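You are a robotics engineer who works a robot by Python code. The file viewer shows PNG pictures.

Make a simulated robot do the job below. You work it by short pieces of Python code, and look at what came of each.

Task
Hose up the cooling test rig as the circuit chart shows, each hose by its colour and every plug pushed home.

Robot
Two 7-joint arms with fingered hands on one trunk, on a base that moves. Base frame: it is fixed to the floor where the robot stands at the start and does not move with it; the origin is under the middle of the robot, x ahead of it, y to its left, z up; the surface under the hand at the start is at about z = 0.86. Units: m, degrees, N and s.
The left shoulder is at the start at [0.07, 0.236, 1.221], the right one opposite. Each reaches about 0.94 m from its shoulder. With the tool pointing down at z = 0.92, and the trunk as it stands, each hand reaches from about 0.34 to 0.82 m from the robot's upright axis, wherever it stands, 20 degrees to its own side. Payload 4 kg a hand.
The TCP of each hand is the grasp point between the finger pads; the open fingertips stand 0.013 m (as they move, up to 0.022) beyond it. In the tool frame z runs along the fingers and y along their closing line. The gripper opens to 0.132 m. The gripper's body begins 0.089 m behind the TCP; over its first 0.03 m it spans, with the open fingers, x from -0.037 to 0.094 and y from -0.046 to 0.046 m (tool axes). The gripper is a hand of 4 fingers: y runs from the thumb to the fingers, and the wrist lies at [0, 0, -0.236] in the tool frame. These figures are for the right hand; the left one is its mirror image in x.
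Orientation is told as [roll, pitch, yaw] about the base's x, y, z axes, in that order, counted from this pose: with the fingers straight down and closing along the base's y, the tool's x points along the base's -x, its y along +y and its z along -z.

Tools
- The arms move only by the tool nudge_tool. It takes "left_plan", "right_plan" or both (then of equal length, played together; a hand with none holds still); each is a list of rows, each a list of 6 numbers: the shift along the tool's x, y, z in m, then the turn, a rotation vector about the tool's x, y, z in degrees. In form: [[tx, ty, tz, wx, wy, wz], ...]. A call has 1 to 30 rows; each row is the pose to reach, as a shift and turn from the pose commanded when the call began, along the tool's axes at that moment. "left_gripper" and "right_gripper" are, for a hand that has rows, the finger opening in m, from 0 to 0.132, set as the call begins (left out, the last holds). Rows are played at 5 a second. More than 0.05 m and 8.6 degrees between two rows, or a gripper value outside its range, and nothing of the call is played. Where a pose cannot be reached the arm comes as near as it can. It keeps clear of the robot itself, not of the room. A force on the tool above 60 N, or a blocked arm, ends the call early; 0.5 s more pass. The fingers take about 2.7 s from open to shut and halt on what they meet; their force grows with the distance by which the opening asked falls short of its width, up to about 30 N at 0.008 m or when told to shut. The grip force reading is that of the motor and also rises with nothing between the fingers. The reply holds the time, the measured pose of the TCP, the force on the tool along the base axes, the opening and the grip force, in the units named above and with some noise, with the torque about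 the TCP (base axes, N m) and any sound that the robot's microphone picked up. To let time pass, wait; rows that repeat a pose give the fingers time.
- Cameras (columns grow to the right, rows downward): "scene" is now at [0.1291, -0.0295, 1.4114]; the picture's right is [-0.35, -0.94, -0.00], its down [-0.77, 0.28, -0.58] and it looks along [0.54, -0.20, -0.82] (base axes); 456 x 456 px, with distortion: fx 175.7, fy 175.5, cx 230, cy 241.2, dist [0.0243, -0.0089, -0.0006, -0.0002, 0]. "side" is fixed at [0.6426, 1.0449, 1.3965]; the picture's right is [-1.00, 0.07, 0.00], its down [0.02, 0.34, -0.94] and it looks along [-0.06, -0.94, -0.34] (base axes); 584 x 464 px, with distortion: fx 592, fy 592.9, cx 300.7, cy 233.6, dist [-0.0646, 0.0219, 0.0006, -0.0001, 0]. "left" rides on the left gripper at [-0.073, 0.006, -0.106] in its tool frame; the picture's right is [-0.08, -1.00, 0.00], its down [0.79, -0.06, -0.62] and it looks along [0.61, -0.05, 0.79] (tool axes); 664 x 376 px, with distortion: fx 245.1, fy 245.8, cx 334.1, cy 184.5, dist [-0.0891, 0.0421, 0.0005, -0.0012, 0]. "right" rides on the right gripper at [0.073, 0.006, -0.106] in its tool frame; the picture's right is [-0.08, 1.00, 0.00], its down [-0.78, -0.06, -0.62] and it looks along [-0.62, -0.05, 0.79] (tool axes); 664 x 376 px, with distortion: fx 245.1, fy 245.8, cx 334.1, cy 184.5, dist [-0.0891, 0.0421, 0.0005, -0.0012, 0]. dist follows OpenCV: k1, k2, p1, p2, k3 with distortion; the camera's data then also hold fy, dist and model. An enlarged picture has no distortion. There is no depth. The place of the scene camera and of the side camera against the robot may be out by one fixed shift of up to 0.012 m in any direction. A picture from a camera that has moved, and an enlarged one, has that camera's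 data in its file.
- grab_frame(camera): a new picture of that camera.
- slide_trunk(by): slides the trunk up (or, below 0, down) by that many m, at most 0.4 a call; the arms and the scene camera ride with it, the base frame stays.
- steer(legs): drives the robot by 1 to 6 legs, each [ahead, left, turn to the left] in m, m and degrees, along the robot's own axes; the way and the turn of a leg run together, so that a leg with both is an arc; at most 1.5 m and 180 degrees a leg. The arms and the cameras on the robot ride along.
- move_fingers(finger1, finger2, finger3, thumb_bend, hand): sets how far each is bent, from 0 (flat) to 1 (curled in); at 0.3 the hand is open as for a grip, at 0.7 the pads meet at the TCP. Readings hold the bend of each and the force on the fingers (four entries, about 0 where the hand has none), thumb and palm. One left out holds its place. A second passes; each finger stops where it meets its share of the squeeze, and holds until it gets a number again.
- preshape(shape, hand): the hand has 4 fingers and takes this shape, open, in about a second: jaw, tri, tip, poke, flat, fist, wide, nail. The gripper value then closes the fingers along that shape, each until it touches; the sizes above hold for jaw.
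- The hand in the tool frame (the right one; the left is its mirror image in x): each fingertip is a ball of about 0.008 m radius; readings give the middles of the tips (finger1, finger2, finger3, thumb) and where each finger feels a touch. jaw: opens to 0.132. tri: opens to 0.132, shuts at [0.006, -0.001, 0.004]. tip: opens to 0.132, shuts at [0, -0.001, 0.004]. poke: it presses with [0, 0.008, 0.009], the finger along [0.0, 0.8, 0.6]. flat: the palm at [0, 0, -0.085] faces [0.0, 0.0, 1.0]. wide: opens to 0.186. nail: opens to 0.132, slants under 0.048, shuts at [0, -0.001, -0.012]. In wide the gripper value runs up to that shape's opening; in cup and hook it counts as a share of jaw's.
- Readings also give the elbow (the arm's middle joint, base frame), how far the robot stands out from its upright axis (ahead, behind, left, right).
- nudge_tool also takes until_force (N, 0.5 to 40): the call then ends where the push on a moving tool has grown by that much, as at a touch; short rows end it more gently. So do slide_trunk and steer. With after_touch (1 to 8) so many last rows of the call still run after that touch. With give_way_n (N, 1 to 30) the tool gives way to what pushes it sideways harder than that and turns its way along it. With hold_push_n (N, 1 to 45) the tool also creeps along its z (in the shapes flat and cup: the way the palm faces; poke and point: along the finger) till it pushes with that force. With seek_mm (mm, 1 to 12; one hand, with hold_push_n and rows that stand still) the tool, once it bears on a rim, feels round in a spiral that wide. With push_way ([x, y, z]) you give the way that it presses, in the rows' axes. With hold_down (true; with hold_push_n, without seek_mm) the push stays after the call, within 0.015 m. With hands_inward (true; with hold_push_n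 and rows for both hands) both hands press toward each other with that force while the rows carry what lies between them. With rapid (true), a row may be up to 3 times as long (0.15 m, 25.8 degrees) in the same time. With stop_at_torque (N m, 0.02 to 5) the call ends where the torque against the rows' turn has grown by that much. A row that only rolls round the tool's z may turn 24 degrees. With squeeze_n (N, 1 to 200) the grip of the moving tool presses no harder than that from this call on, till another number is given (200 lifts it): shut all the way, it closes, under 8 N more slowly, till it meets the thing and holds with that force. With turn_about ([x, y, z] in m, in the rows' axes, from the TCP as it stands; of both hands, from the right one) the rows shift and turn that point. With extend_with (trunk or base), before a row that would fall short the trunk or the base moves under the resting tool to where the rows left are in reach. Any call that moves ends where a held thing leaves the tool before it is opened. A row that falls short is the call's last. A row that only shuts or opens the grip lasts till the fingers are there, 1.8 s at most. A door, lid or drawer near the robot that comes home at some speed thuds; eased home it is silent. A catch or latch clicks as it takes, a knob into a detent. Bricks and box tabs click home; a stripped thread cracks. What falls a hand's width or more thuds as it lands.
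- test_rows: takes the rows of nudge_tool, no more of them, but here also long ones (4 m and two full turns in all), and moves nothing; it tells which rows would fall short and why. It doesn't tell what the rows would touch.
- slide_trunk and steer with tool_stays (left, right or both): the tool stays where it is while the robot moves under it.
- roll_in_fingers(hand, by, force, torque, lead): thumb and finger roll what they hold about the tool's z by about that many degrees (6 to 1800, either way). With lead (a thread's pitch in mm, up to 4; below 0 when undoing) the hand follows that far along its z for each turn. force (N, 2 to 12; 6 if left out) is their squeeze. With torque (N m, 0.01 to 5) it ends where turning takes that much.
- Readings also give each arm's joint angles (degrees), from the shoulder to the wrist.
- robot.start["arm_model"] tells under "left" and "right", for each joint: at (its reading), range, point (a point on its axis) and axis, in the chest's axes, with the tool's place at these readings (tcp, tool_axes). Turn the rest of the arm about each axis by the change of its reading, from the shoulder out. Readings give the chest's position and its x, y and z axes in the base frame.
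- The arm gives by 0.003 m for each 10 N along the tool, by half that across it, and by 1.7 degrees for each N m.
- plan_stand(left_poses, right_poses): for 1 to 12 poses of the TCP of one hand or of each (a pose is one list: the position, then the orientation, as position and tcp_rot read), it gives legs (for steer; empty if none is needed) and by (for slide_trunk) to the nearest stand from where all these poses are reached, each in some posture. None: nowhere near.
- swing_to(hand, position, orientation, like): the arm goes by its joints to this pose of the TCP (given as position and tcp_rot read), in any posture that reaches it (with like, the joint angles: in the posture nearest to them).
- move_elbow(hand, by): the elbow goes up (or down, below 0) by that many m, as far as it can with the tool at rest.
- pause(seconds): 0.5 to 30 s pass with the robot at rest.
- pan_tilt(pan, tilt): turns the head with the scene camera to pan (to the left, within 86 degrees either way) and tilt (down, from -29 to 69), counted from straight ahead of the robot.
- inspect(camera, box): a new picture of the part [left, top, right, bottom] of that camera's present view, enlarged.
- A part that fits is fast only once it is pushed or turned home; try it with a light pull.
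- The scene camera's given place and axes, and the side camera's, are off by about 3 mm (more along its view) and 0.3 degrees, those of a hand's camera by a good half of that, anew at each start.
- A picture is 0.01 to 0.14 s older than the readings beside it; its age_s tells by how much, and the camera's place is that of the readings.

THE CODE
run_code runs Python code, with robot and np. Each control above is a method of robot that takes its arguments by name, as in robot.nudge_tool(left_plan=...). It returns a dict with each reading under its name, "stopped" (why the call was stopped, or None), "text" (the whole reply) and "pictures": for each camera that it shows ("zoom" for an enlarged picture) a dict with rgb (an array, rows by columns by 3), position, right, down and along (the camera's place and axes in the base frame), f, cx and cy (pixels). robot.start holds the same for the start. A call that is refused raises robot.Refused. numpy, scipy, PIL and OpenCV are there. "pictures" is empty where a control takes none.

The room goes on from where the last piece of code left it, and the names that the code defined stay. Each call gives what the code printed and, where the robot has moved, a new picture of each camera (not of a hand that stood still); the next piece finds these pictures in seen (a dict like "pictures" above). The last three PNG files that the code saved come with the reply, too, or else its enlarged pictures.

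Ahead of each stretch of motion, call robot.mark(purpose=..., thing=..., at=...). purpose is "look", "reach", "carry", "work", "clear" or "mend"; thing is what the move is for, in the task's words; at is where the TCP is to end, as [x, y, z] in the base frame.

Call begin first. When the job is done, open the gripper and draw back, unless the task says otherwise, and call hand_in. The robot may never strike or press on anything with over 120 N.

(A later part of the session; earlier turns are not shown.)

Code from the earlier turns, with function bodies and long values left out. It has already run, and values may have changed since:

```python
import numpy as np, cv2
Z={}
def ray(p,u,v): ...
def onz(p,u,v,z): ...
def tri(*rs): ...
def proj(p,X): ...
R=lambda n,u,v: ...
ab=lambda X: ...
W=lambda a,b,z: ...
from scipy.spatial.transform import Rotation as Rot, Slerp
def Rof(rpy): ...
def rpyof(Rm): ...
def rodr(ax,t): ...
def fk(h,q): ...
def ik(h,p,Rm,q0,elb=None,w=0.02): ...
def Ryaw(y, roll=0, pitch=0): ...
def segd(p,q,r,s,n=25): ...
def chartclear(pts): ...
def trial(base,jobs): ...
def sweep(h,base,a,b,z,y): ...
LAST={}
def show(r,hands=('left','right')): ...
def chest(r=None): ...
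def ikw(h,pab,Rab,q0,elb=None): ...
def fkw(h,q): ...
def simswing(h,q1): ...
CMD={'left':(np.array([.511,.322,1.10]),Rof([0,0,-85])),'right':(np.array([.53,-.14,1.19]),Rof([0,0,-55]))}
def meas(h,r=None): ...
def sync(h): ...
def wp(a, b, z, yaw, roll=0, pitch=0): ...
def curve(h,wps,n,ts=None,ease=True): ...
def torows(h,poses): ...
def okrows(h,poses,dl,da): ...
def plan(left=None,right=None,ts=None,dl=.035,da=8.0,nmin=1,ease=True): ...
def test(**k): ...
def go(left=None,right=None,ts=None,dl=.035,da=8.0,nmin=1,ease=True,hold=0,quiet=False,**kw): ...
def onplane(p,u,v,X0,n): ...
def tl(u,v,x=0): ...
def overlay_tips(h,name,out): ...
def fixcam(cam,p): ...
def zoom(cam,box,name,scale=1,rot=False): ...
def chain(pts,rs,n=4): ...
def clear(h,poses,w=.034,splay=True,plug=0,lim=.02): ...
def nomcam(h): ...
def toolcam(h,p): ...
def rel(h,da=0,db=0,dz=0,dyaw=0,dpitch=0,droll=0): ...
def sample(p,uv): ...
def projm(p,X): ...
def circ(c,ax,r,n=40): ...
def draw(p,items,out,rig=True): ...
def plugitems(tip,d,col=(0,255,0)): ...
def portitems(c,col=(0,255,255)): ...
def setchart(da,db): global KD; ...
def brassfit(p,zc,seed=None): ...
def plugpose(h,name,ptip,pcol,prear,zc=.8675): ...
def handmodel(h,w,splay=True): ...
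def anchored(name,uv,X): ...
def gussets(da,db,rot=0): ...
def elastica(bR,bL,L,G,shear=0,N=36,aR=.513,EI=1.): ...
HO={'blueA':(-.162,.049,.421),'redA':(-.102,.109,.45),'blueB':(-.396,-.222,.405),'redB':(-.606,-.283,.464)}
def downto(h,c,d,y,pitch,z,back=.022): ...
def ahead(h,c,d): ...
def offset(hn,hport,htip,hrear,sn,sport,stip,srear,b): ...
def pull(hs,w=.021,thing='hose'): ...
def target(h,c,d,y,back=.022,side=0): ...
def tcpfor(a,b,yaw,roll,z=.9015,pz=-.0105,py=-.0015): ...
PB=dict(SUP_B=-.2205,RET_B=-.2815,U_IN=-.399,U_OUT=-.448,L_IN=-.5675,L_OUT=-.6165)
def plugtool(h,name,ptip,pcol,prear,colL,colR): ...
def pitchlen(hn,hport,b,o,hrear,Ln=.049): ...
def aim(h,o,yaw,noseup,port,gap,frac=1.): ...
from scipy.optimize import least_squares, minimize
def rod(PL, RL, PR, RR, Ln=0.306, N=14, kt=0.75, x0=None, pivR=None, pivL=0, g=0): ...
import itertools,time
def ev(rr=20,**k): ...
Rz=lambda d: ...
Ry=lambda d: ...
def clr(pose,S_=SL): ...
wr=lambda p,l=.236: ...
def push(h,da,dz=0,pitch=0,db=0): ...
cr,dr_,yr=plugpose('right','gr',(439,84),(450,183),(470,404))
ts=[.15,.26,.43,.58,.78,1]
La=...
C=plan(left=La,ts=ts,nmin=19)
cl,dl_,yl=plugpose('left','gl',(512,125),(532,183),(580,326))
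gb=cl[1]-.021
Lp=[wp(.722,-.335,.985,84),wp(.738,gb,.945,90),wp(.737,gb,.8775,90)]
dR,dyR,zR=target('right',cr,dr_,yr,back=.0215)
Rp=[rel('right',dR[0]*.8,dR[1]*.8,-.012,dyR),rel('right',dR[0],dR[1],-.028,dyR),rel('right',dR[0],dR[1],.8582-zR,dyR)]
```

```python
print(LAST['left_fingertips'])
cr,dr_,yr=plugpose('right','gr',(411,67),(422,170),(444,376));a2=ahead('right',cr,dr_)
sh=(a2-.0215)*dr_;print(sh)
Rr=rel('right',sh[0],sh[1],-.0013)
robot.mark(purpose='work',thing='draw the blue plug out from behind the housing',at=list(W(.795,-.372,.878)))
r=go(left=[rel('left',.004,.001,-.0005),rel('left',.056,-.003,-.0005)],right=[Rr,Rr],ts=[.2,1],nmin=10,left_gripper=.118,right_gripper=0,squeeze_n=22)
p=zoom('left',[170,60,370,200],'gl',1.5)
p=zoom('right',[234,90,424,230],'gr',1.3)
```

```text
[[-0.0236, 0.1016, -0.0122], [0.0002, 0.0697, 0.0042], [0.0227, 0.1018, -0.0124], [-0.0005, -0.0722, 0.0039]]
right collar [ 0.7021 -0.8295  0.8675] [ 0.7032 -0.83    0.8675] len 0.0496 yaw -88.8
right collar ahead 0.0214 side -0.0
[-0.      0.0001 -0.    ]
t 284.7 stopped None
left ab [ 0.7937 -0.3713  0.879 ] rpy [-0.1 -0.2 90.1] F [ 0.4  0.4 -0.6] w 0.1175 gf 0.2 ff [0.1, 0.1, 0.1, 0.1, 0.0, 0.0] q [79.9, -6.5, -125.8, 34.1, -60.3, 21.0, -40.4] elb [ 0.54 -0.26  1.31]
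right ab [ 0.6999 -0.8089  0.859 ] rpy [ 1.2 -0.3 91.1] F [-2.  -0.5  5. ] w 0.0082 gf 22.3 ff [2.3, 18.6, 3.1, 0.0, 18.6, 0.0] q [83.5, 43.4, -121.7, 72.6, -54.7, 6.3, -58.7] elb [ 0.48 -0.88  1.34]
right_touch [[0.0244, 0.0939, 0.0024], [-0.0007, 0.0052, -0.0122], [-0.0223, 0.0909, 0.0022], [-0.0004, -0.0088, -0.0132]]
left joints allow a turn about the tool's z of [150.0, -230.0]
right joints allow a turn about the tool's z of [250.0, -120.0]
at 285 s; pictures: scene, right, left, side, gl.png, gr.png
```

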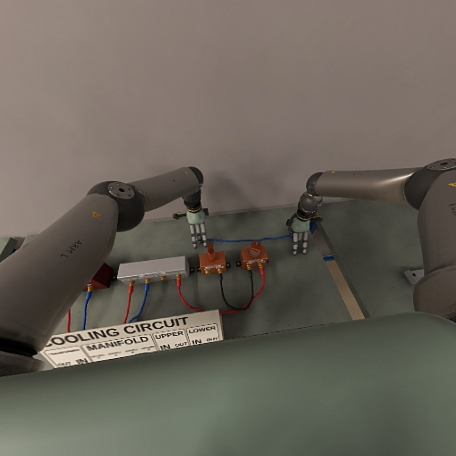

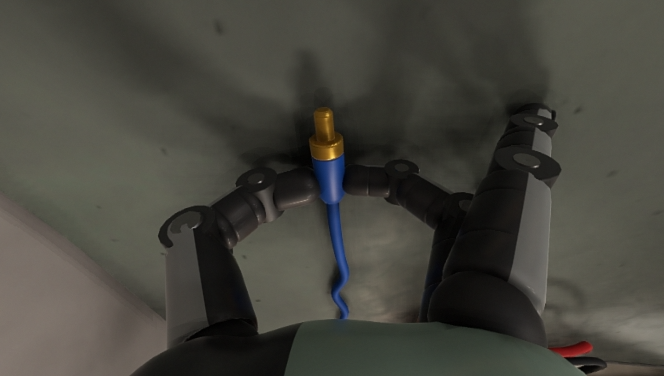

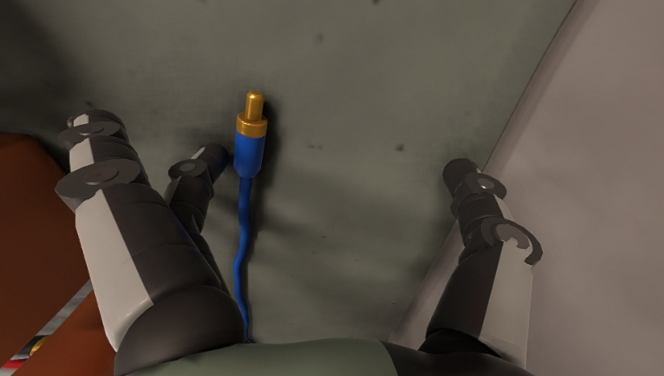

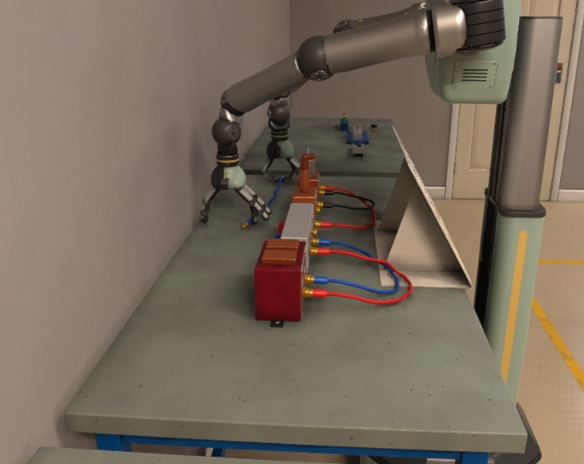

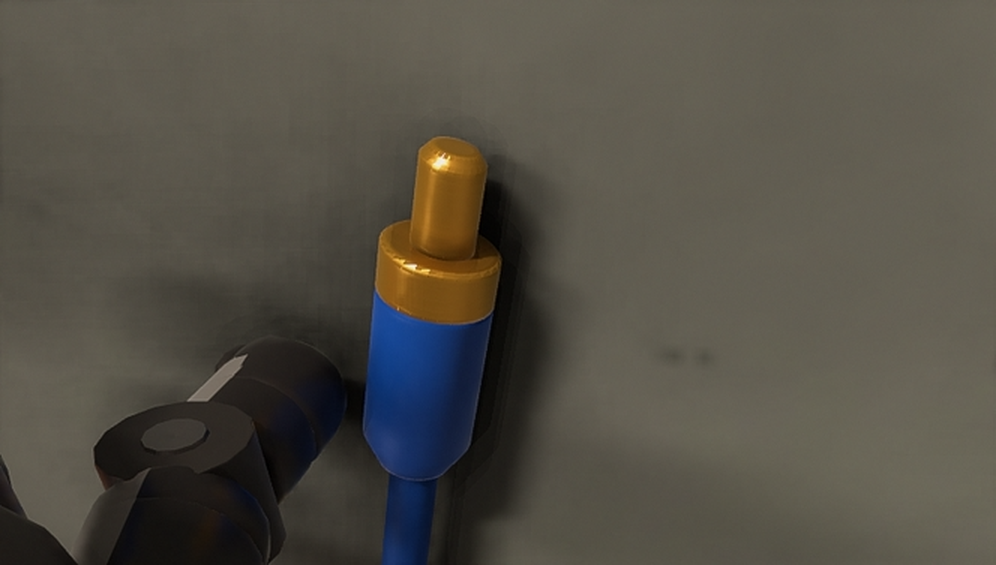

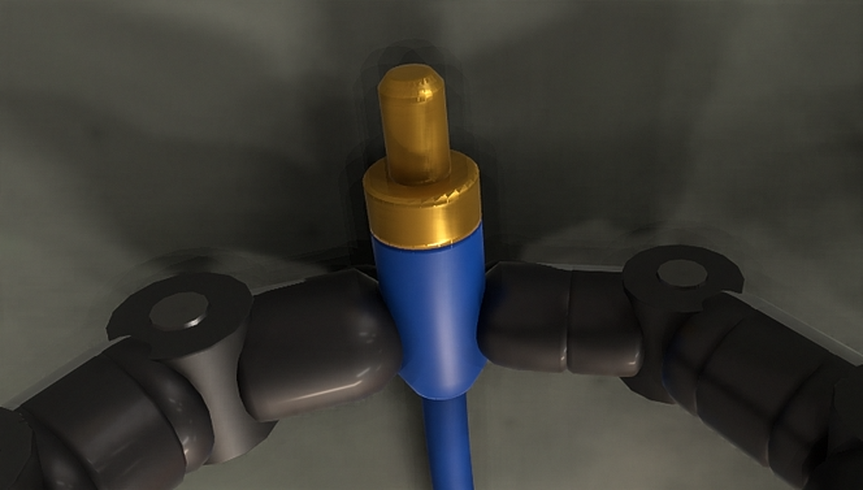

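```python
cl,dl_,yl=plugpose('left','gl',(452,148),(440,247),(412,470))
sync('left');dL,dyL,zL=target('left',cl,dl_,yl,back=.0215)
Lp=[rel('left',dL[0]*.75,dL[1]*.75,.006,dyL*.75),rel('left',dL[0],dL[1],.005,dyL),rel('left',dL[0],dL[1],0,dyL)]
clear('left',Lp+[rel('left',dL[0],dL[1],-.021,dyL)],.028,lim=.02)
robot.mark(purpose='reach',thing='last blue hose left plug',at=list(W(*(meas('left')[0][:2]+dL),.858)))
r=go(left=Lp,ts=[.4,.7,1],nmin=10,ease=False,left_gripper=.028)
p=zoom('left',[260,60,420,180],'gl',1.4)
```

```text
left collar [ 0.747  -0.3528  0.8675] [ 0.7475 -0.3532  0.8675] len 0.0509 yaw 76.6
left to [ 0.7423 -0.3739  0.8675] dyaw -13.5
left clear: {'upper': (0.0078, 'f13', 1)}
t 288.0 stopped None
left ab [ 0.7421 -0.3734  0.8774] rpy [ 0.  -0.3 76.5] F [-0.5 -0.1  0.5] w 0.0278 gf 0.1 ff [0.0, 0.0, 0.0, 0.0, 0.0, 0.1] q [83.8, 3.0, -122.0, 58.9, -58.8, 10.2, -43.1] elb [ 0.56 -0.2   1.33]
right_touch [[0.0237, 0.092, 0.002], [0.0004, 0.0048, -0.0119], [-0.023, 0.0913, 0.0023], [0.0, -0.0086, -0.0124]]
left joints allow a turn about the tool's z of [140.0, -250.0]
at 288 s; pictures: scene, left, side, gl.png
```

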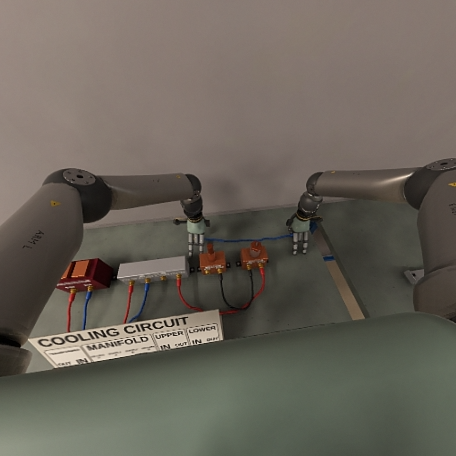

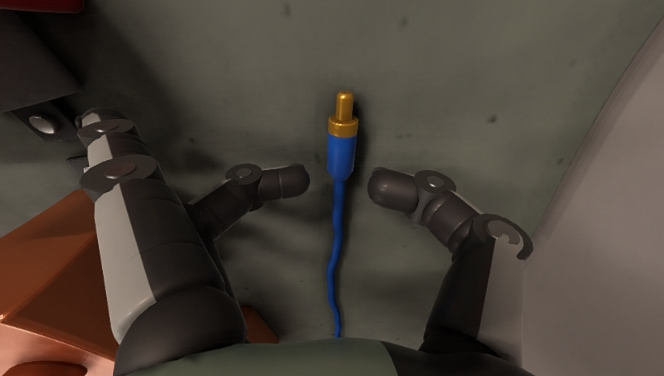

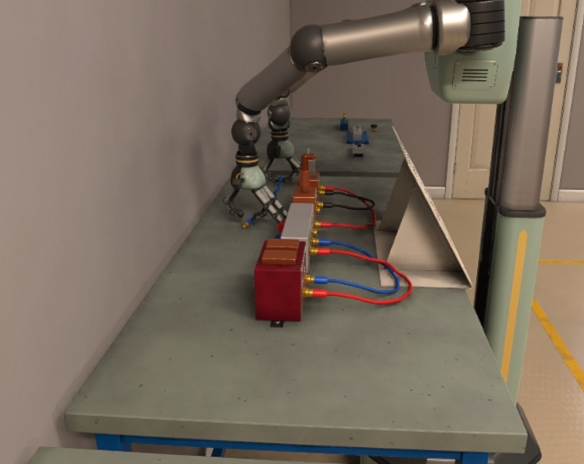

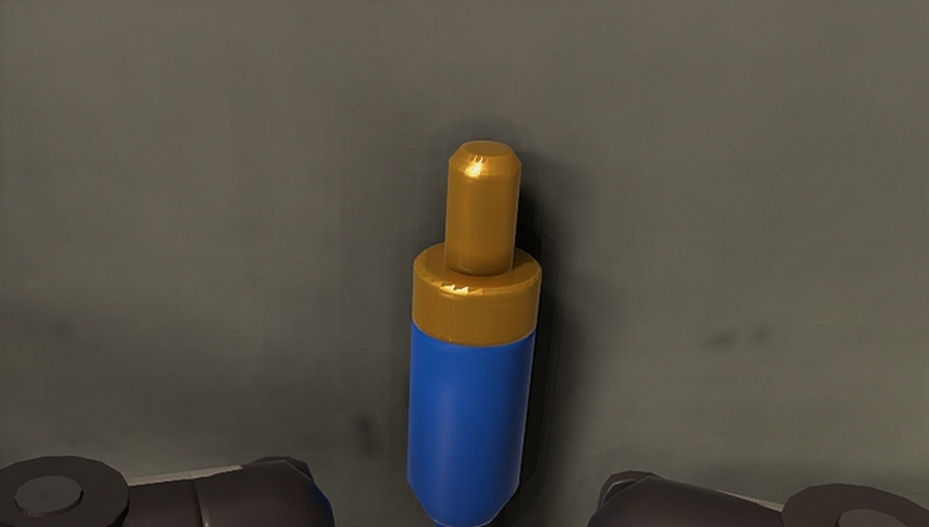

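```python
cl,dl_,yl=plugpose('left','gl',(486,149),(478,266),(460,519))
dL,dyL,zL=target('left',cl,dl_,yl,back=.0218);print(dL)
r=go(left=[rel('left',dL[0],dL[1],-.010,dyL),rel('left',dL[0],dL[1],.8578-zL,dyL)],nmin=4,quiet=True)
print(meas('left')[0],r['left_finger forces']);a1=ahead('left',cl,dl_)
if .0195<a1<.0235 and not r['stopped']:
    r=go(left=[rel('left',0,0,min(0,.858-meas('left')[0][2]))],nmin=5,left_gripper=0,squeeze_n=22)
p=zoom('left',[250,90,440,230],'gl',1.5)
```

```text
left collar [ 0.7464 -0.3531  0.8675] [ 0.7473 -0.3517  0.8675] len 0.0509 yaw 78.4
left to [ 0.7424 -0.3737  0.8675] dyaw 1.9
[ 0.0004 -0.0004]
right_touch [[0.0228, 0.0921, 0.0023], [0.0001, 0.0052, -0.0117], [-0.0232, 0.0902, 0.0018], [0.0002, -0.009, -0.0123]]
left joints allow a turn about the tool's z of [140.0, -360.0]
[ 0.7414 -0.3728  0.8582] [0.0, 0.0, 0.0, 0.0, 0.0, 0.0]
left collar ahead 0.0212 side -0.0012
t 291.7 stopped None
left ab [ 0.7401 -0.374   0.8614] rpy [ 1.2 -0.3 78.3] F [-4.2  0.8  7.8] w 0.0088 gf 22.0 ff [2.7, 18.0, 4.4, 0.0, 18.0, 0.1] q [81.3, 0.8, -122.8, 53.6, -58.8, 12.0, -43.5] elb [ 0.55 -0.21  1.32]
left_touch [[-0.0243, 0.0901, 0.0032], [0.0002, 0.0059, -0.0124], [0.0222, 0.0912, 0.0029], [0.0007, -0.0089, -0.0117]]
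right_touch [[0.0231, 0.0905, 0.0022], [0.0, 0.0048, -0.0123], [-0.0234, 0.0895, 0.0029], [0.0006, -0.0086, -0.0133]]
left joints allow a turn about the tool's z of [140.0, -360.0]
at 292 s; pictures: scene, left, side, gl.png
```

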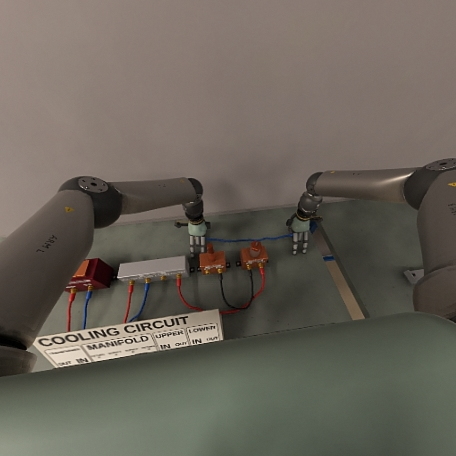

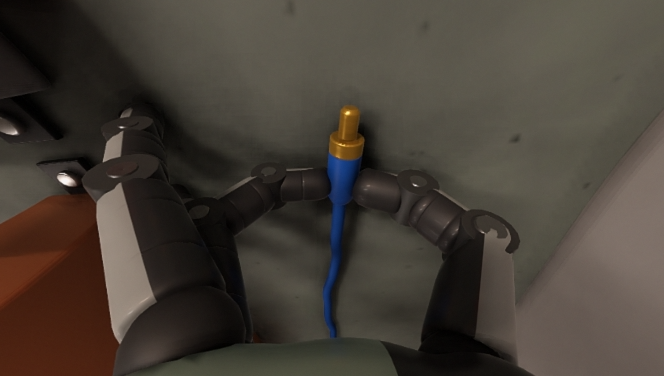

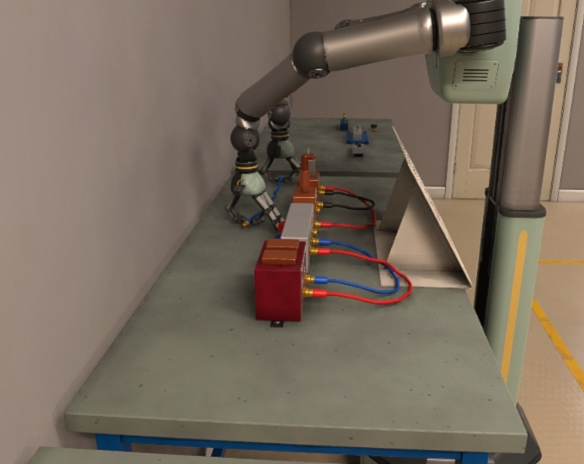

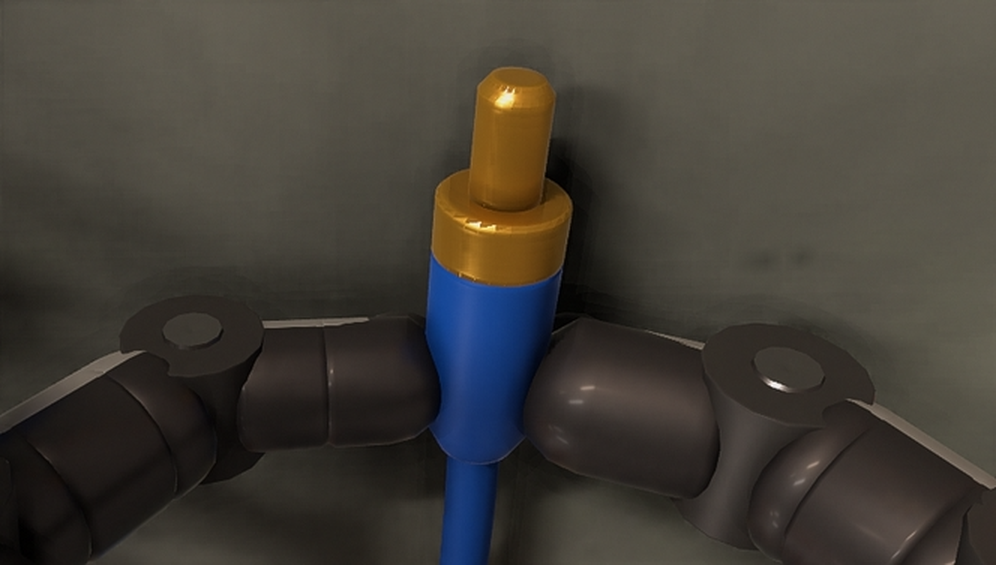

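```python
def rod2(L,R,Ln=.405,N=12,kt=.75,x0=None,pivL=None,pivR=None,g=200.,zmin=.864):
    (PL,RL),(PR,RR)=L,R;ds=Ln/N
    A=PL+RL@[0,0,-.0115];B=PR+RR@[0,0,-.0115]
    def ends(x): return RL@Ry(np.degrees(x[-2]) if pivL is None else pivL),RR@Ry(np.degrees(x[-1]) if pivR is None else pivR)
    def shape(x,FA):
        Rs=Rot.from_rotvec(x[:-2].reshape(-1,3)).as_matrix();F=FA;p=A+FA[:,0]*.014;P=[p]
        for i in range(N):
            F=F@Rs[i];p=p+F[:,0]*ds;P.append(p)
        return np.array(P),F@Rs[N]
    wt=np.ones((N+1,3));wt[:,0]=kt;wt[0]*=2;wt[-1]*=2;wt=np.sqrt(wt/ds).ravel()
    def f(x):
        FA,FB=ends(x);P,F=shape(x,FA)
        return np.r_[wt*x[:-2],(P[-1]+FB[:,0]*.014-B)*3000,Rot.from_matrix(FB.T@F).as_rotvec()*300,1e-4*x[-2:],np.sqrt(2*g*ds*np.maximum(P[:,2]-.6,1e-6)),np.minimum(P[:,2]-zmin,0)*300]
    if x0 is None:
        rv=Rot.from_matrix(RL.T@RR).as_rotvec();x0=np.r_[np.tile(rv/(N+1),N+1),0,0]
    s=least_squares(f,x0,max_nfev=150);x=s.x;FA,FB=ends(x);P,F=shape(x,FA);k=x[:-2].reshape(-1,3)
    return dict(x=x,P=P,pivL=np.degrees(x[-2]),pivR=np.degrees(x[-1]),upL=-np.degrees(np.arcsin(FA[2,0])),upR=np.degrees(np.arcsin(FB[2,0])),ML=k[0]*2/ds*[kt,1,1],MR=k[-1]*2/ds*[kt,1,1])
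s=rod2(tcpfor(.527,-.2815,0,10),tcpfor(.53,-.6165,180,-10),Ln=.464,pivL=0,pivR=0);print('redB apex',s['P'][s['P'][:,0].argmin()].round(3),s['ML'].round(1),s['MR'].round(1))
s=rod2(wp(.4809,-.3438,.9287,48.4,0,-5.6),wp(.5121,-.5684,.896,184.8,20.9,10.6),Ln=.306,pivL=0);print('black check',s['upR'])
SR,_=handmodel('right',.012)
FL=tcpfor(.505,PB['SUP_B'],0,3,pz=-.0115)
def gus(P,bg=-.345,af=.394):
    for i in range(len(P)-1):
        if (P[i,1]-bg)*(P[i+1,1]-bg)<=0:
            q=P[i]+(P[i+1]-P[i])*(bg-P[i,1])/(P[i+1,1]-P[i,1]);return q[0]-(af-(q[2]-.864)*.31)-.0035,q[2]
    return 9,0
t0=time.time()
for a,b,z,yaw,roll in [(.50,-.56,.93,125,0),(.50,-.58,.93,115,0),(.50,-.59,.93,110,0),(.50,-.60,.93,105,0),(.49,-.58,.925,130,0),(.50,-.58,.95,115,0),(.50,-.58,.93,115,10),(.50,-.58,.93,95,0),(.50,-.58,.93,140,0)]:
    R_=wp(a,b,z,yaw,roll);s=rod2(FL,R_,N=10);s0=rod2(FL,R_,N=10,pivL=0,pivR=0,x0=s['x'])
    print((a,b,z,yaw,roll),'free upL %.1f pivR %.1f'%(s['upL'],s['pivR']),'locked ML',s0['ML'].round(1),'MR',s0['MR'].round(1),'gus',np.round(gus(s0['P']),3),'clr',round(clr(R_,SR)['box'],3))
print(time.time()-t0)
```

```text
redB apex [ 0.391 -0.45   0.877] [  0.5  -2.  -11.9] [  0.5  -5.6 -10.6]
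black check 1.0498177384963434
(0.5, -0.56, 0.93, 125, 0) free upL 23.2 pivR 26.1 locked ML [  0.3  -0.6 -12.9] MR [ 0.3 -4.  -0.2] gus [0.014 0.905] clr 0.019
(0.5, -0.58, 0.93, 115, 0) free upL 24.1 pivR 22.8 locked ML [  0.2   0.2 -16.8] MR [ 0.2 -3.8  0.3] gus [0.029 0.906] clr 0.012
(0.5, -0.59, 0.93, 110, 0) free upL 12.5 pivR 17.6 locked ML [  0.2   0.8 -19.7] MR [ 0.2 -3.8  0.5] gus [0.039 0.907] clr 0.005
(0.5, -0.6, 0.93, 105, 0) free upL -4.8 pivR 11.3 locked ML [  0.2   1.6 -23.7] MR [ 0.2 -3.7  0.7] gus [0.05  0.909] clr 0.004
(0.49, -0.58, 0.925, 130, 0) free upL 16.7 pivR 20.1 locked ML [  0.3   0.3 -18.1] MR [ 0.3 -3.6 -5.3] gus [0.025 0.905] clr 0.026
(0.5, -0.58, 0.95, 115, 0) free upL 6.1 pivR 20.5 locked ML [  0.4   1.5 -17.6] MR [ 0.4 -4.6 -0.1] gus [0.034 0.915] clr 0.012
(0.5, -0.58, 0.93, 115, 10) free upL 18.5 pivR 20.4 locked ML [ -0.1   0.4 -16.7] MR [-0.1 -3.8 -0.1] gus [0.029 0.907] clr 0.004
(0.5, -0.58, 0.93, 95, 0) free upL 25.7 pivR 24.9 locked ML [  0.1  -0.2 -15.6] MR [ 0.1 -4.   5.9] gus [0.033 0.905] clr 0.002
(0.5, -0.58, 0.93, 140, 0) free upL 8.9 pivR 18.5 locked ML [  0.4   1.  -20.4] MR [ 0.4 -3.9 -9.1] gus [0.032 0.908] clr 0.021
3.952911376953125
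at 292 s; pictures: none, as the robot has not moved
```

```python
sync('left');sync('right');CMD['left']=rel('left',.002,0,-.003);CMD['right']=rel('right',.002,0,-.001)
L1=[wp(.744,-.374,.885,79),wp(.738,-.345,1.00,84),wp(.705,-.275,1.085,88),wp(.61,-.205,1.10,90),wp(.545,-.192,1.092,88),wp(.518,-.19,1.045,80)]
R1=[wp(.704,-.809,.885,91),wp(.712,-.780,1.00,90),wp(.695,-.711,1.085,90),wp(.61,-.641,1.10,90),wp(.545,-.627,1.092,91),wp(.515,-.622,1.045,96)]
clear('left',L1,.012,lim=.03);clear('right',R1,.012,lim=.03)
C=test(left=L1,right=R1,dl=.03)
FL=tcpfor(.505,PB['SUP_B'],0,3,pz=-.0118)
L2=[wp(.51,-.197,1.00,55,1),wp(.506,-.208,.955,26,2),wp(.505,-.217,.92,6,3),FL]
R2=[wp(.505,-.612,1.005,106),wp(.498,-.596,.97,117),wp(.495,-.58,.95,123),wp(.495,-.575,.943,125)]
S=dict(CMD);CMD['left']=L1[-1];CMD['right']=R1[-1]
clear('left',L2,.012,lim=.02);clear('right',R2,.012,lim=.03)
for l,r_ in zip(L2,R2):
    s0=rod2(l,r_,N=10,pivL=0,pivR=0);print(s0['ML'].round(1),s0['MR'].round(1),np.round(gus(s0['P']),3))
CMD.update(S)
r=robot.test_rows(left_plan=torows('left',L1+L2),right_plan=torows('right',R1+R2));print(r['text'][:300])
```

```text
left clear: {'manif': (0.0194, 'f13', 1), 'upper': (0.0082, 'f13', 1)}
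right clear: {}
24 rows: every row is in reach
left fingertips at the last pose, as now bent (base frame): [[0.402, -0.211, 1.039], [0.472, -0.258, 1.05], [0.388, -0.254, 1.039], [0.496, -0.265, 1.052]]
right fingertips at the last pose, as now bent (base frame): [[0.326, -0.707, 1.041], [0.407, -0.688, 1.05], [0.329, -0.661, 1.041], [0.433, -0.689, 1.053]]
left clear: {'RET_A': (0.013, 'f13', 3), 'SUP_A': (0.0133, 'f13', 3)}
right clear: {'lpin': (0.0189, 'thumb', 1), 'lrod': (0.013, 'thumb', 1), 'lower': (0.0279, 'thumb', 3)}
[-0.  -2.5 -4.7] [-0.  -2.9  0. ] [0.103 1.   ]
[  0.1  -1.6 -10.8] [ 0.1 -3.  -1.2] [0.058 0.96 ]
[  0.2  -0.6 -14.5] [ 0.2 -3.5 -1.8] [0.032 0.931]
[  0.4   1.  -16.7] [ 0.4 -4.3 -2.8] [0.026 0.912]
every row is in reach
left fingertips at the last pose, as now bent (base frame): [[0.504, -0.202, 0.891], [0.469, -0.279, 0.895], [0.458, -0.196, 0.89], [0.466, -0.304, 0.895]]
right fingertips at the last pose, as now bent (base frame): [[0.336, -0.7, 0.94], [0.398, -0.643, 0.948], [0.316, -0.659,
at 292 s; pictures: scene, side
```

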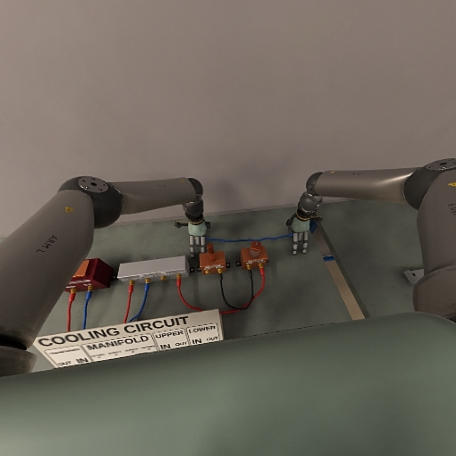

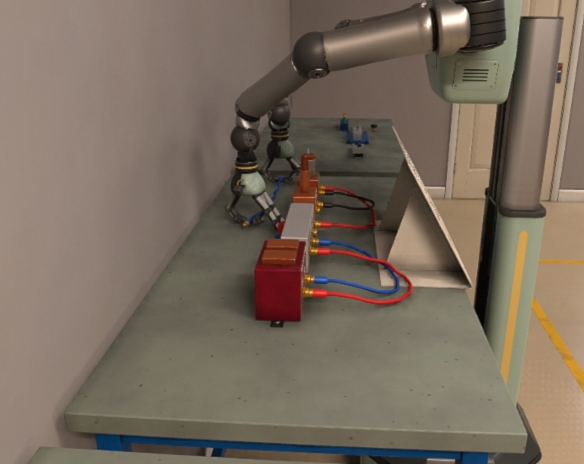

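```python
robot.mark(purpose='carry',thing='last blue hose to manifold SUPPLY B and Upper IN',at=list(W(*FL[0])))
R1[-1]=wp(.508,-.622,1.045,96);R2[0]=wp(.496,-.612,1.005,106);R2[1]=wp(.494,-.596,.97,117)
r=go(left=L1,right=R1,dl=.03,quiet=True)
print(r['stopped'],meas('left')[0],meas('right')[0],r['left_grip_width'],r['right_grip_width'],r['left_wrist_force'],r['right_wrist_force'])
if not r['stopped'] and r['left_grip_width']>.005 and r['right_grip_width']>.005 and np.linalg.norm(r['left_wrist_force'])<3:
    r=go(left=L2,right=R2,ts=[.28,.58,.83,1],nmin=20)
    p=zoom('left',[280,50,420,215],'gl',1.6)
    p=zoom('side',[305,205,355,250],'gs2',1.6)
    p=zoom('right',[260,50,400,215],'gr',1.2)
```

```text
left_touch [None, [0.0004, 0.0061, -0.0115], None, [-0.0005, -0.0083, -0.0123]]
right_touch [None, [-0.0005, 0.005, -0.0121], None, [0.0004, -0.0096, -0.0128]]
left joints allow a turn about the tool's z of [150.0, -190.0]
right joints allow a turn about the tool's z of [180.0, -170.0]
None [ 0.5145 -0.1898  1.038 ] [ 0.5069 -0.6209  1.0395] 0.0086 0.008 [-0.1, -0.2, -0.7] [-0.1, 0.1, -1.0]
t 302.0 stopped None
left ab [ 0.504  -0.2183  0.8911] rpy [ 3.1  0.  -0.2] F [ 0.  -1.  -0.5] w 0.0086 gf 22.0 ff [0.0, 17.9, 0.0, 0.1, 17.2, 0.1] q [86.5, 39.6, -124.8, 121.2, -61.7, -21.4, -102.6] elb [0.5  0.01 1.35]
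right ab [ 0.4939 -0.5744  0.9379] rpy [ -1.    0.6 124.7] F [-0.5  0.1  0.4] w 0.008 gf 22.0 ff [0.0, 18.7, 0.0, 0.0, 18.6, 0.1] q [94.2, 30.5, -124.9, 128.4, -61.1, -18.0, -32.2] elb [ 0.53 -0.81  1.39]
left_touch [None, [0.0002, 0.0045, -0.0126], None, [-0.0002, -0.0092, -0.0109]]
right_touch [None, [-0.0003, 0.0046, -0.0126], None, [0.0, -0.0086, -0.013]]
left joints allow a turn about the tool's z of [70.0, -280.0]
right joints allow a turn about the tool's z of [210.0, -140.0]
at 304 s; pictures: scene, right, left, side, gl.png, gs2.png, gr.png
```

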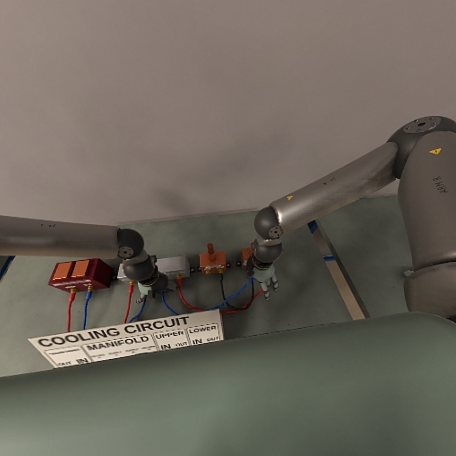

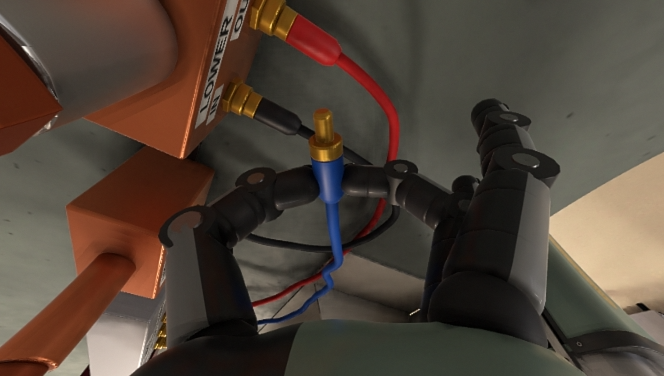

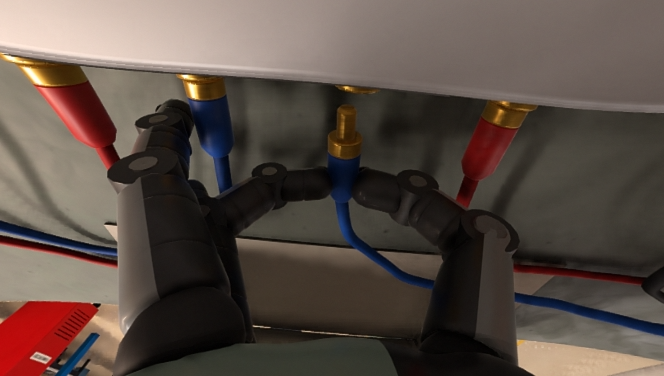

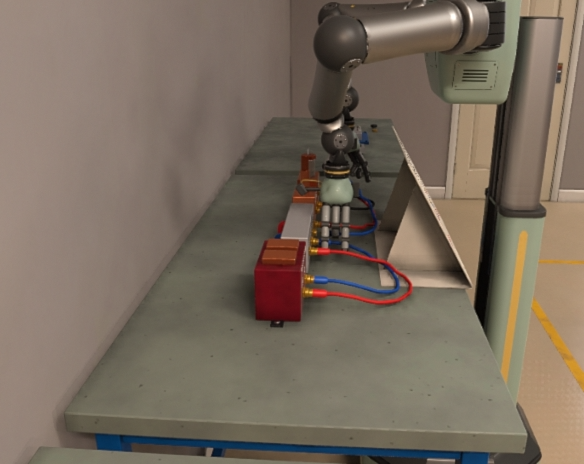

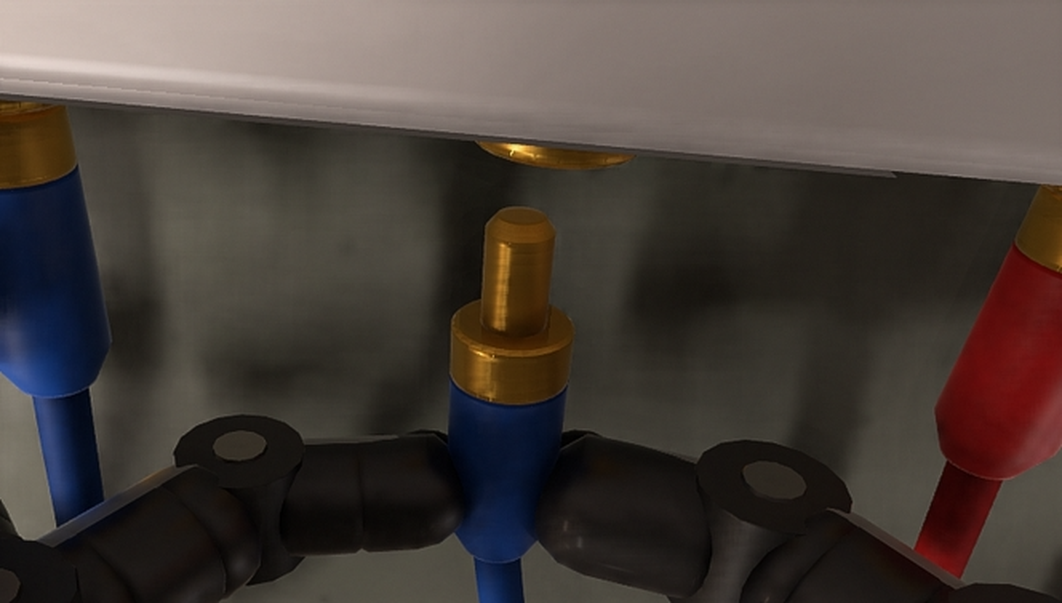

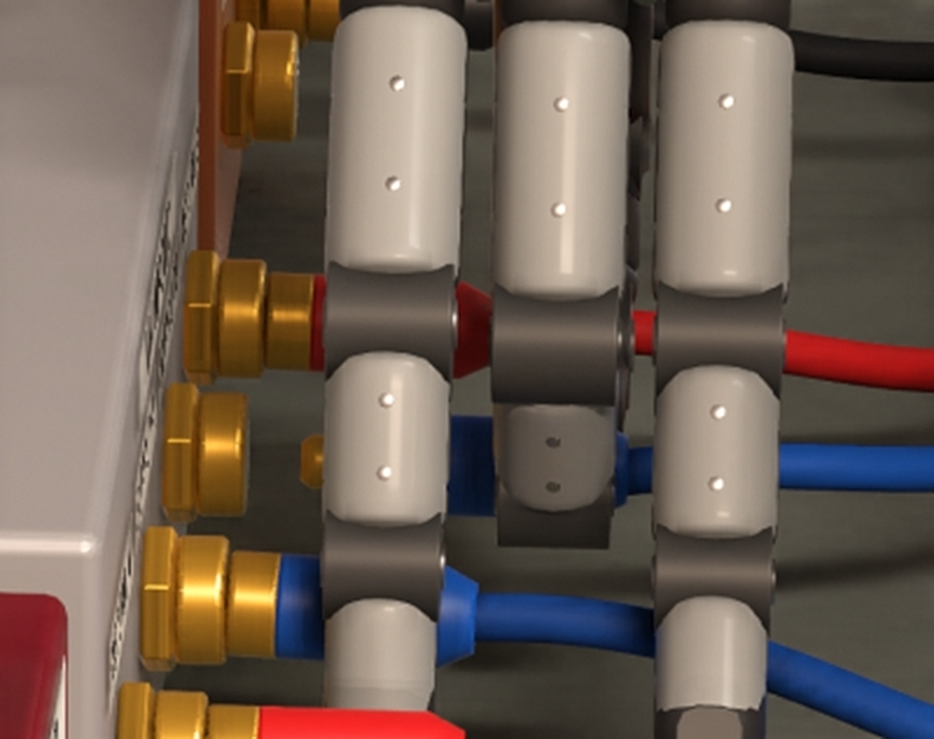

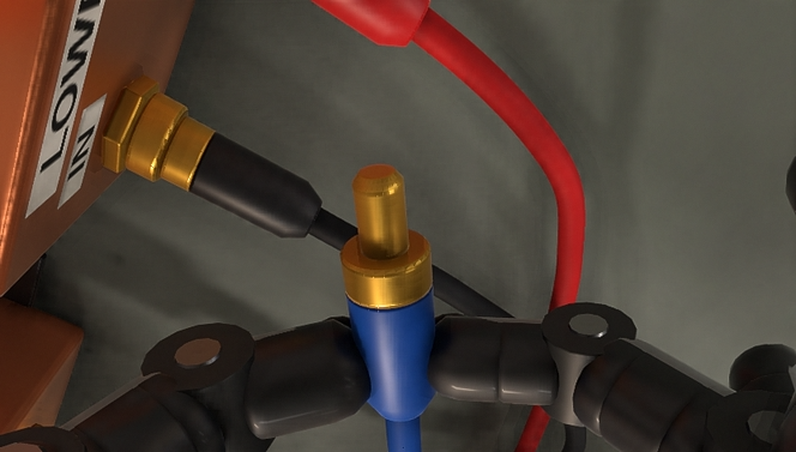

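```python
sync('left');sync('right')
print('port',ab(onz(Z['gl'],557,135,.9015)),'top rim',ab(onz(Z['gl'],555,168.5,.9115)))
q1=ab(onz(Z['gl'],60,383,.9015));q2=ab(onz(Z['gl'],980,463,.9015));print(q1,q2,(q1+q2)/2)
oL=offset('gl',(557,135),(521,216),(499,548),'gs2',(246,455),(301,461),(628,470),PB['SUP_B'])
plugtool('left','gl',(521,216),(513,324),(499,548),(451,320),(574,328))
```

```text
port [ 0.5492 -0.2213  0.9015] top rim [ 0.5488 -0.2209  0.9115]
[ 0.5123 -0.1606  0.9015] [ 0.5132 -0.2817  0.9015] [ 0.5127 -0.2212  0.9015]
shift [-0.0011  0.0008  0.0003] tip-port [-0.0085  0.0029  0.0005] res 0.0003 yaw 2.5 noseup 1.2 len 0.05
left collar by size [-0.0228 -0.0002 -0.0105]
-0.009 [-0.0356  0.0002 -0.009 ] [-0.022  -0.0004 -0.009 ] [ 0.0151 -0.0022 -0.009 ] 0.0508
-0.011 [-0.0363  0.0004 -0.011 ] [-0.023  -0.0002 -0.011 ] [ 0.0133 -0.002  -0.011 ] 0.0497
-0.013 [-0.0371  0.0005 -0.013 ] [-0.024  0.    -0.013] [ 0.0115 -0.0018 -0.013 ] 0.0487
at 304 s; pictures: none, as the robot has not moved
```

```python
port=[.549,-.2212,.9015]
Ta=aim('left',oL[0],oL[1],oL[2],port,.004,.6);Tb=(Ta[0]+[.0072,0,0],Ta[1])
robot.mark(purpose='work',thing='push the blue hose plug home in SUPPLY B',at=list(W(.526,-.220,.890)))
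r=go(left=[Ta,Tb],ts=[.5,1],nmin=6,until_force=5)
p=zoom('side',[305,205,355,250],'gs2',1.3)
```

```text
left tip in tool [-0.0365  0.0007 -0.0108] dP [ 0.0044 -0.0019 -0.    ] rpy [ 3.1  0.7 -1.7]
t 305.5 stopped None
left ab [ 0.5143 -0.2192  0.8904] rpy [ 3.1  0.9 -1.6] F [-1.6 -0.3 -0.2] w 0.0076 gf 22.1 ff [0.0, 17.4, 0.0, 0.1, 16.6, 0.0] q [86.8, 38.7, -124.3, 119.1, -61.8, -19.2, -105.0] elb [0.5  0.   1.35]
left_touch [None, [-0.0015, 0.0056, -0.0088], None, [-0.0003, -0.0098, -0.0092]]
right_touch [None, [0.0001, 0.0044, -0.0112], None, [-0.0004, -0.0086, -0.0132]]
left joints allow a turn about the tool's z of [70.0, -280.0]
at 306 s; pictures: scene, left, side, gs2.png
```

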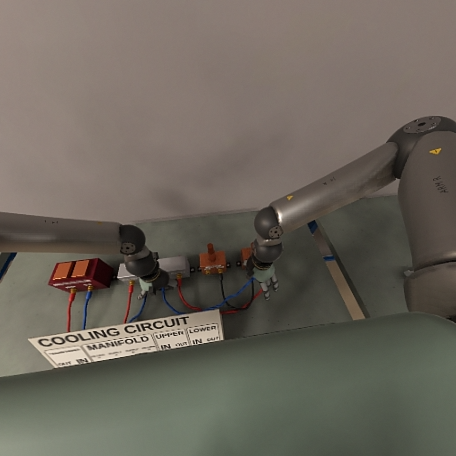

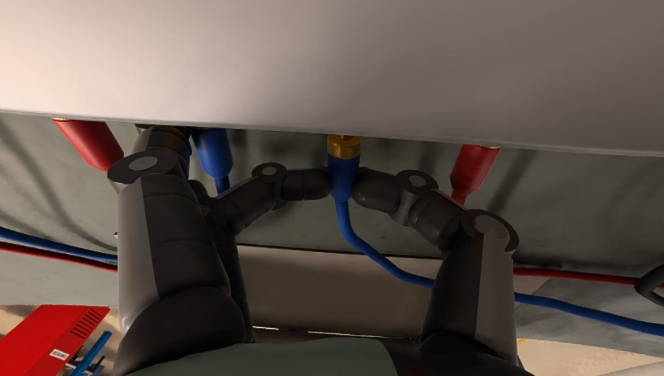

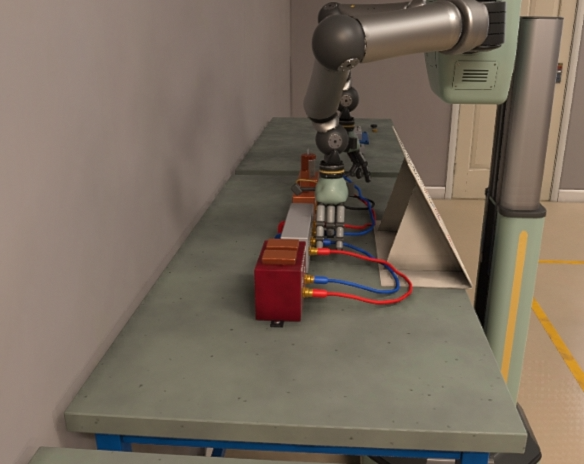

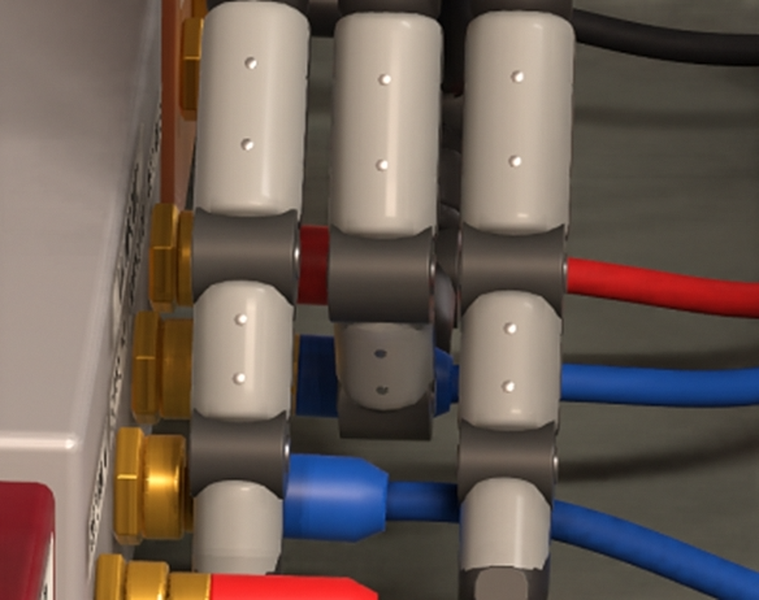

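```python
p=zoom('left',[280,50,420,215],'gl',1.6)
T=push('left',.0185,-.0003,-2)
if (wr(T)-T[0])[0]>(wr(CMD['left'])-CMD['left'][0])[0]: T=push('left',.0185,-.0003,2)
r=go(left=[T],nmin=7,hold=1,until_force=19)
p=zoom('side',[305,205,355,250],'gs2',1.3)
```

```text
t 307.3 stopped None
left ab [ 0.5272 -0.2188  0.8902] rpy [ 3.2 -0.9 -2.1] F [-15.8   0.5   2.2] w 0.0077 gf 21.7 ff [1.8, 18.5, 0.0, 0.0, 20.0, 0.1] q [86.9, 38.7, -124.1, 117.8, -61.2, -20.0, -106.7] elb [0.5  0.   1.35]
left_touch [[-0.0232, 0.0675, -0.0145], [-0.001, 0.0053, -0.0082], None, [0.0007, -0.009, -0.0105]]
right_touch [None, [-0.0007, 0.0054, -0.0117], None, [-0.0003, -0.0087, -0.0126]]
left joints allow a turn about the tool's z of [70.0, -280.0]
heard snap
at 307 s; pictures: scene, left, side, gl.png, gs2.png
```

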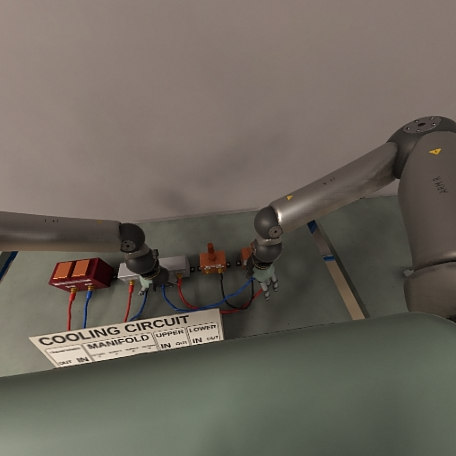

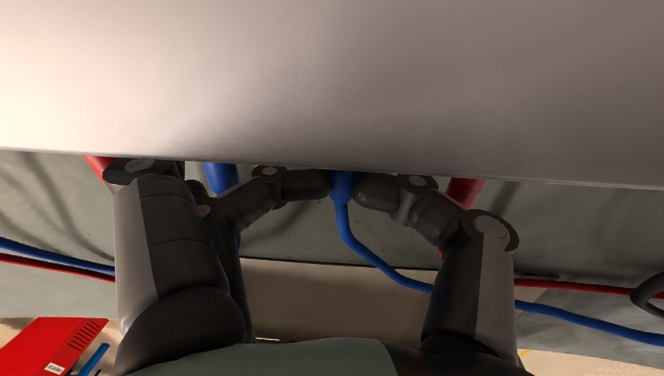

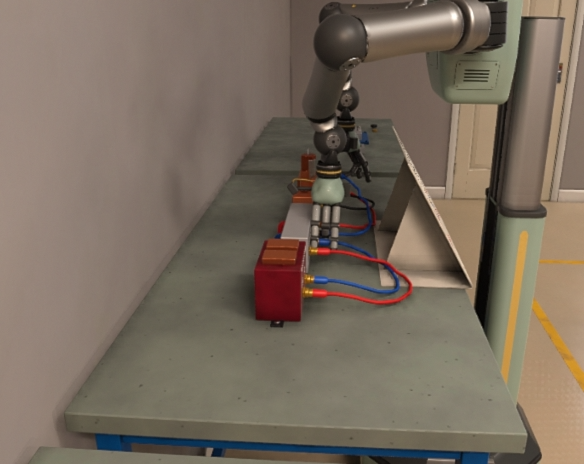

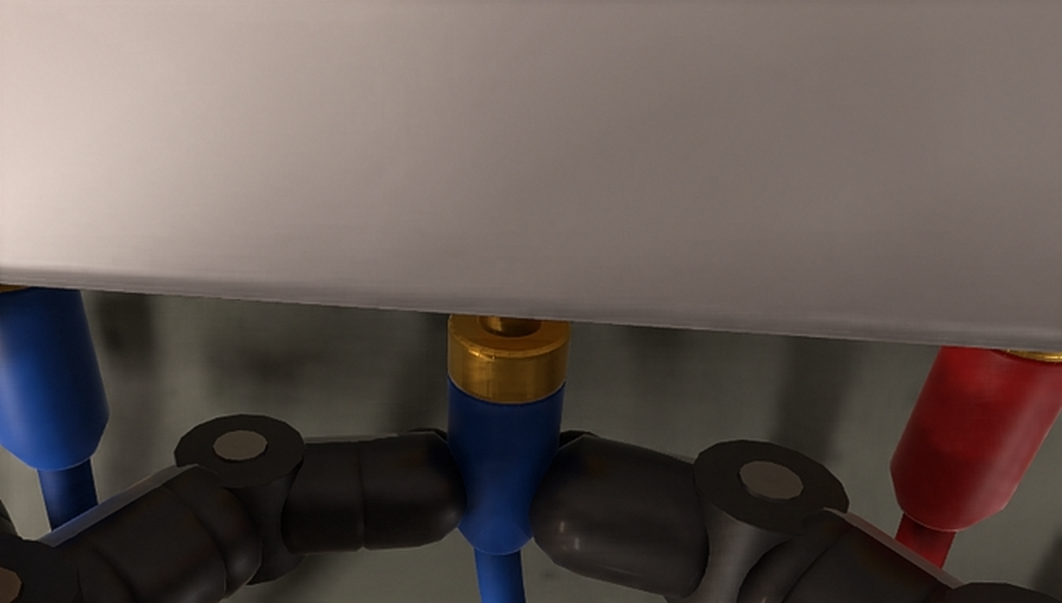

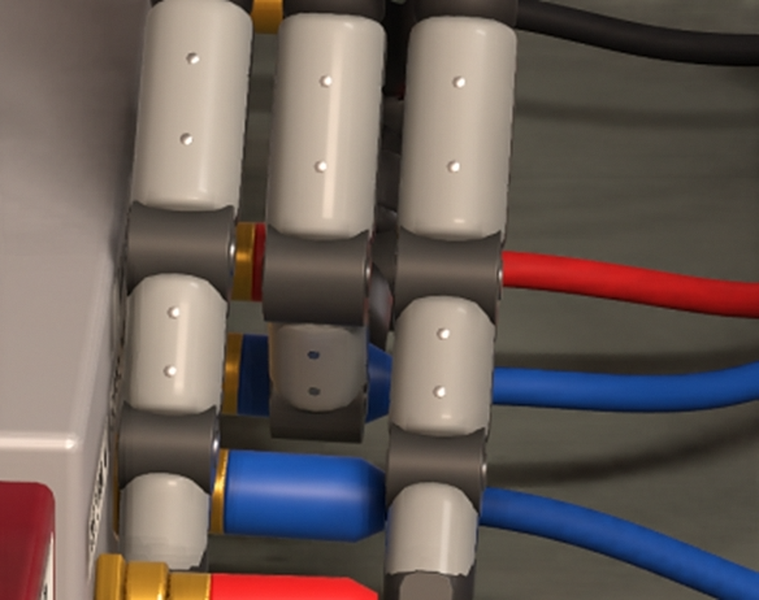

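```python
robot.mark(purpose='work',thing='light pull on the blue plug in SUPPLY B',at=list(W(.524,-.219,.890)))
r=go(left=[rel('left',-.0112,0,0)],nmin=4,hold=2);print(ab(r['left_mean force']),ab(r['left_wrist_force']))
p=zoom('side',[290,110,500,320],'gs2',1.7)
p=zoom('scene',[10,250,250,390],'sc1',2)
print(HO)
```

```text
t 308.7 stopped None
left ab [ 0.5258 -0.2193  0.8916] rpy [ 3.1 -1.3 -1.9] F [4.1 1.2 1.2] w 0.0075 gf 22.7 ff [1.4, 18.3, 0.1, 0.0, 18.5, 0.0] q [86.8, 39.2, -124.1, 119.0, -61.3, -21.3, -105.8] elb [0.49 0.01 1.35]
left_mean force [3.83, 0.22, 1.66]
left_touch [[-0.0226, 0.068, -0.0143], [-0.0023, 0.0051, -0.0092], None, [0.001, -0.0089, -0.0103]]
right_mean force [0.12, -0.18, -0.61]
right_touch [None, [-0.0006, 0.0055, -0.0123], None, [-0.0012, -0.0086, -0.0141]]
left joints allow a turn about the tool's z of [70.0, -280.0]
[3.7592 0.7652 1.66  ] [4.0711 1.1942 1.2   ]
{'blueA': (-0.162, 0.049, 0.421), 'redA': (-0.102, 0.109, 0.45), 'blueB': (-0.396, -0.222, 0.405), 'redB': (-0.606, -0.283, 0.464)}
at 309 s; pictures: scene, side, gs2.png, sc1.png
```

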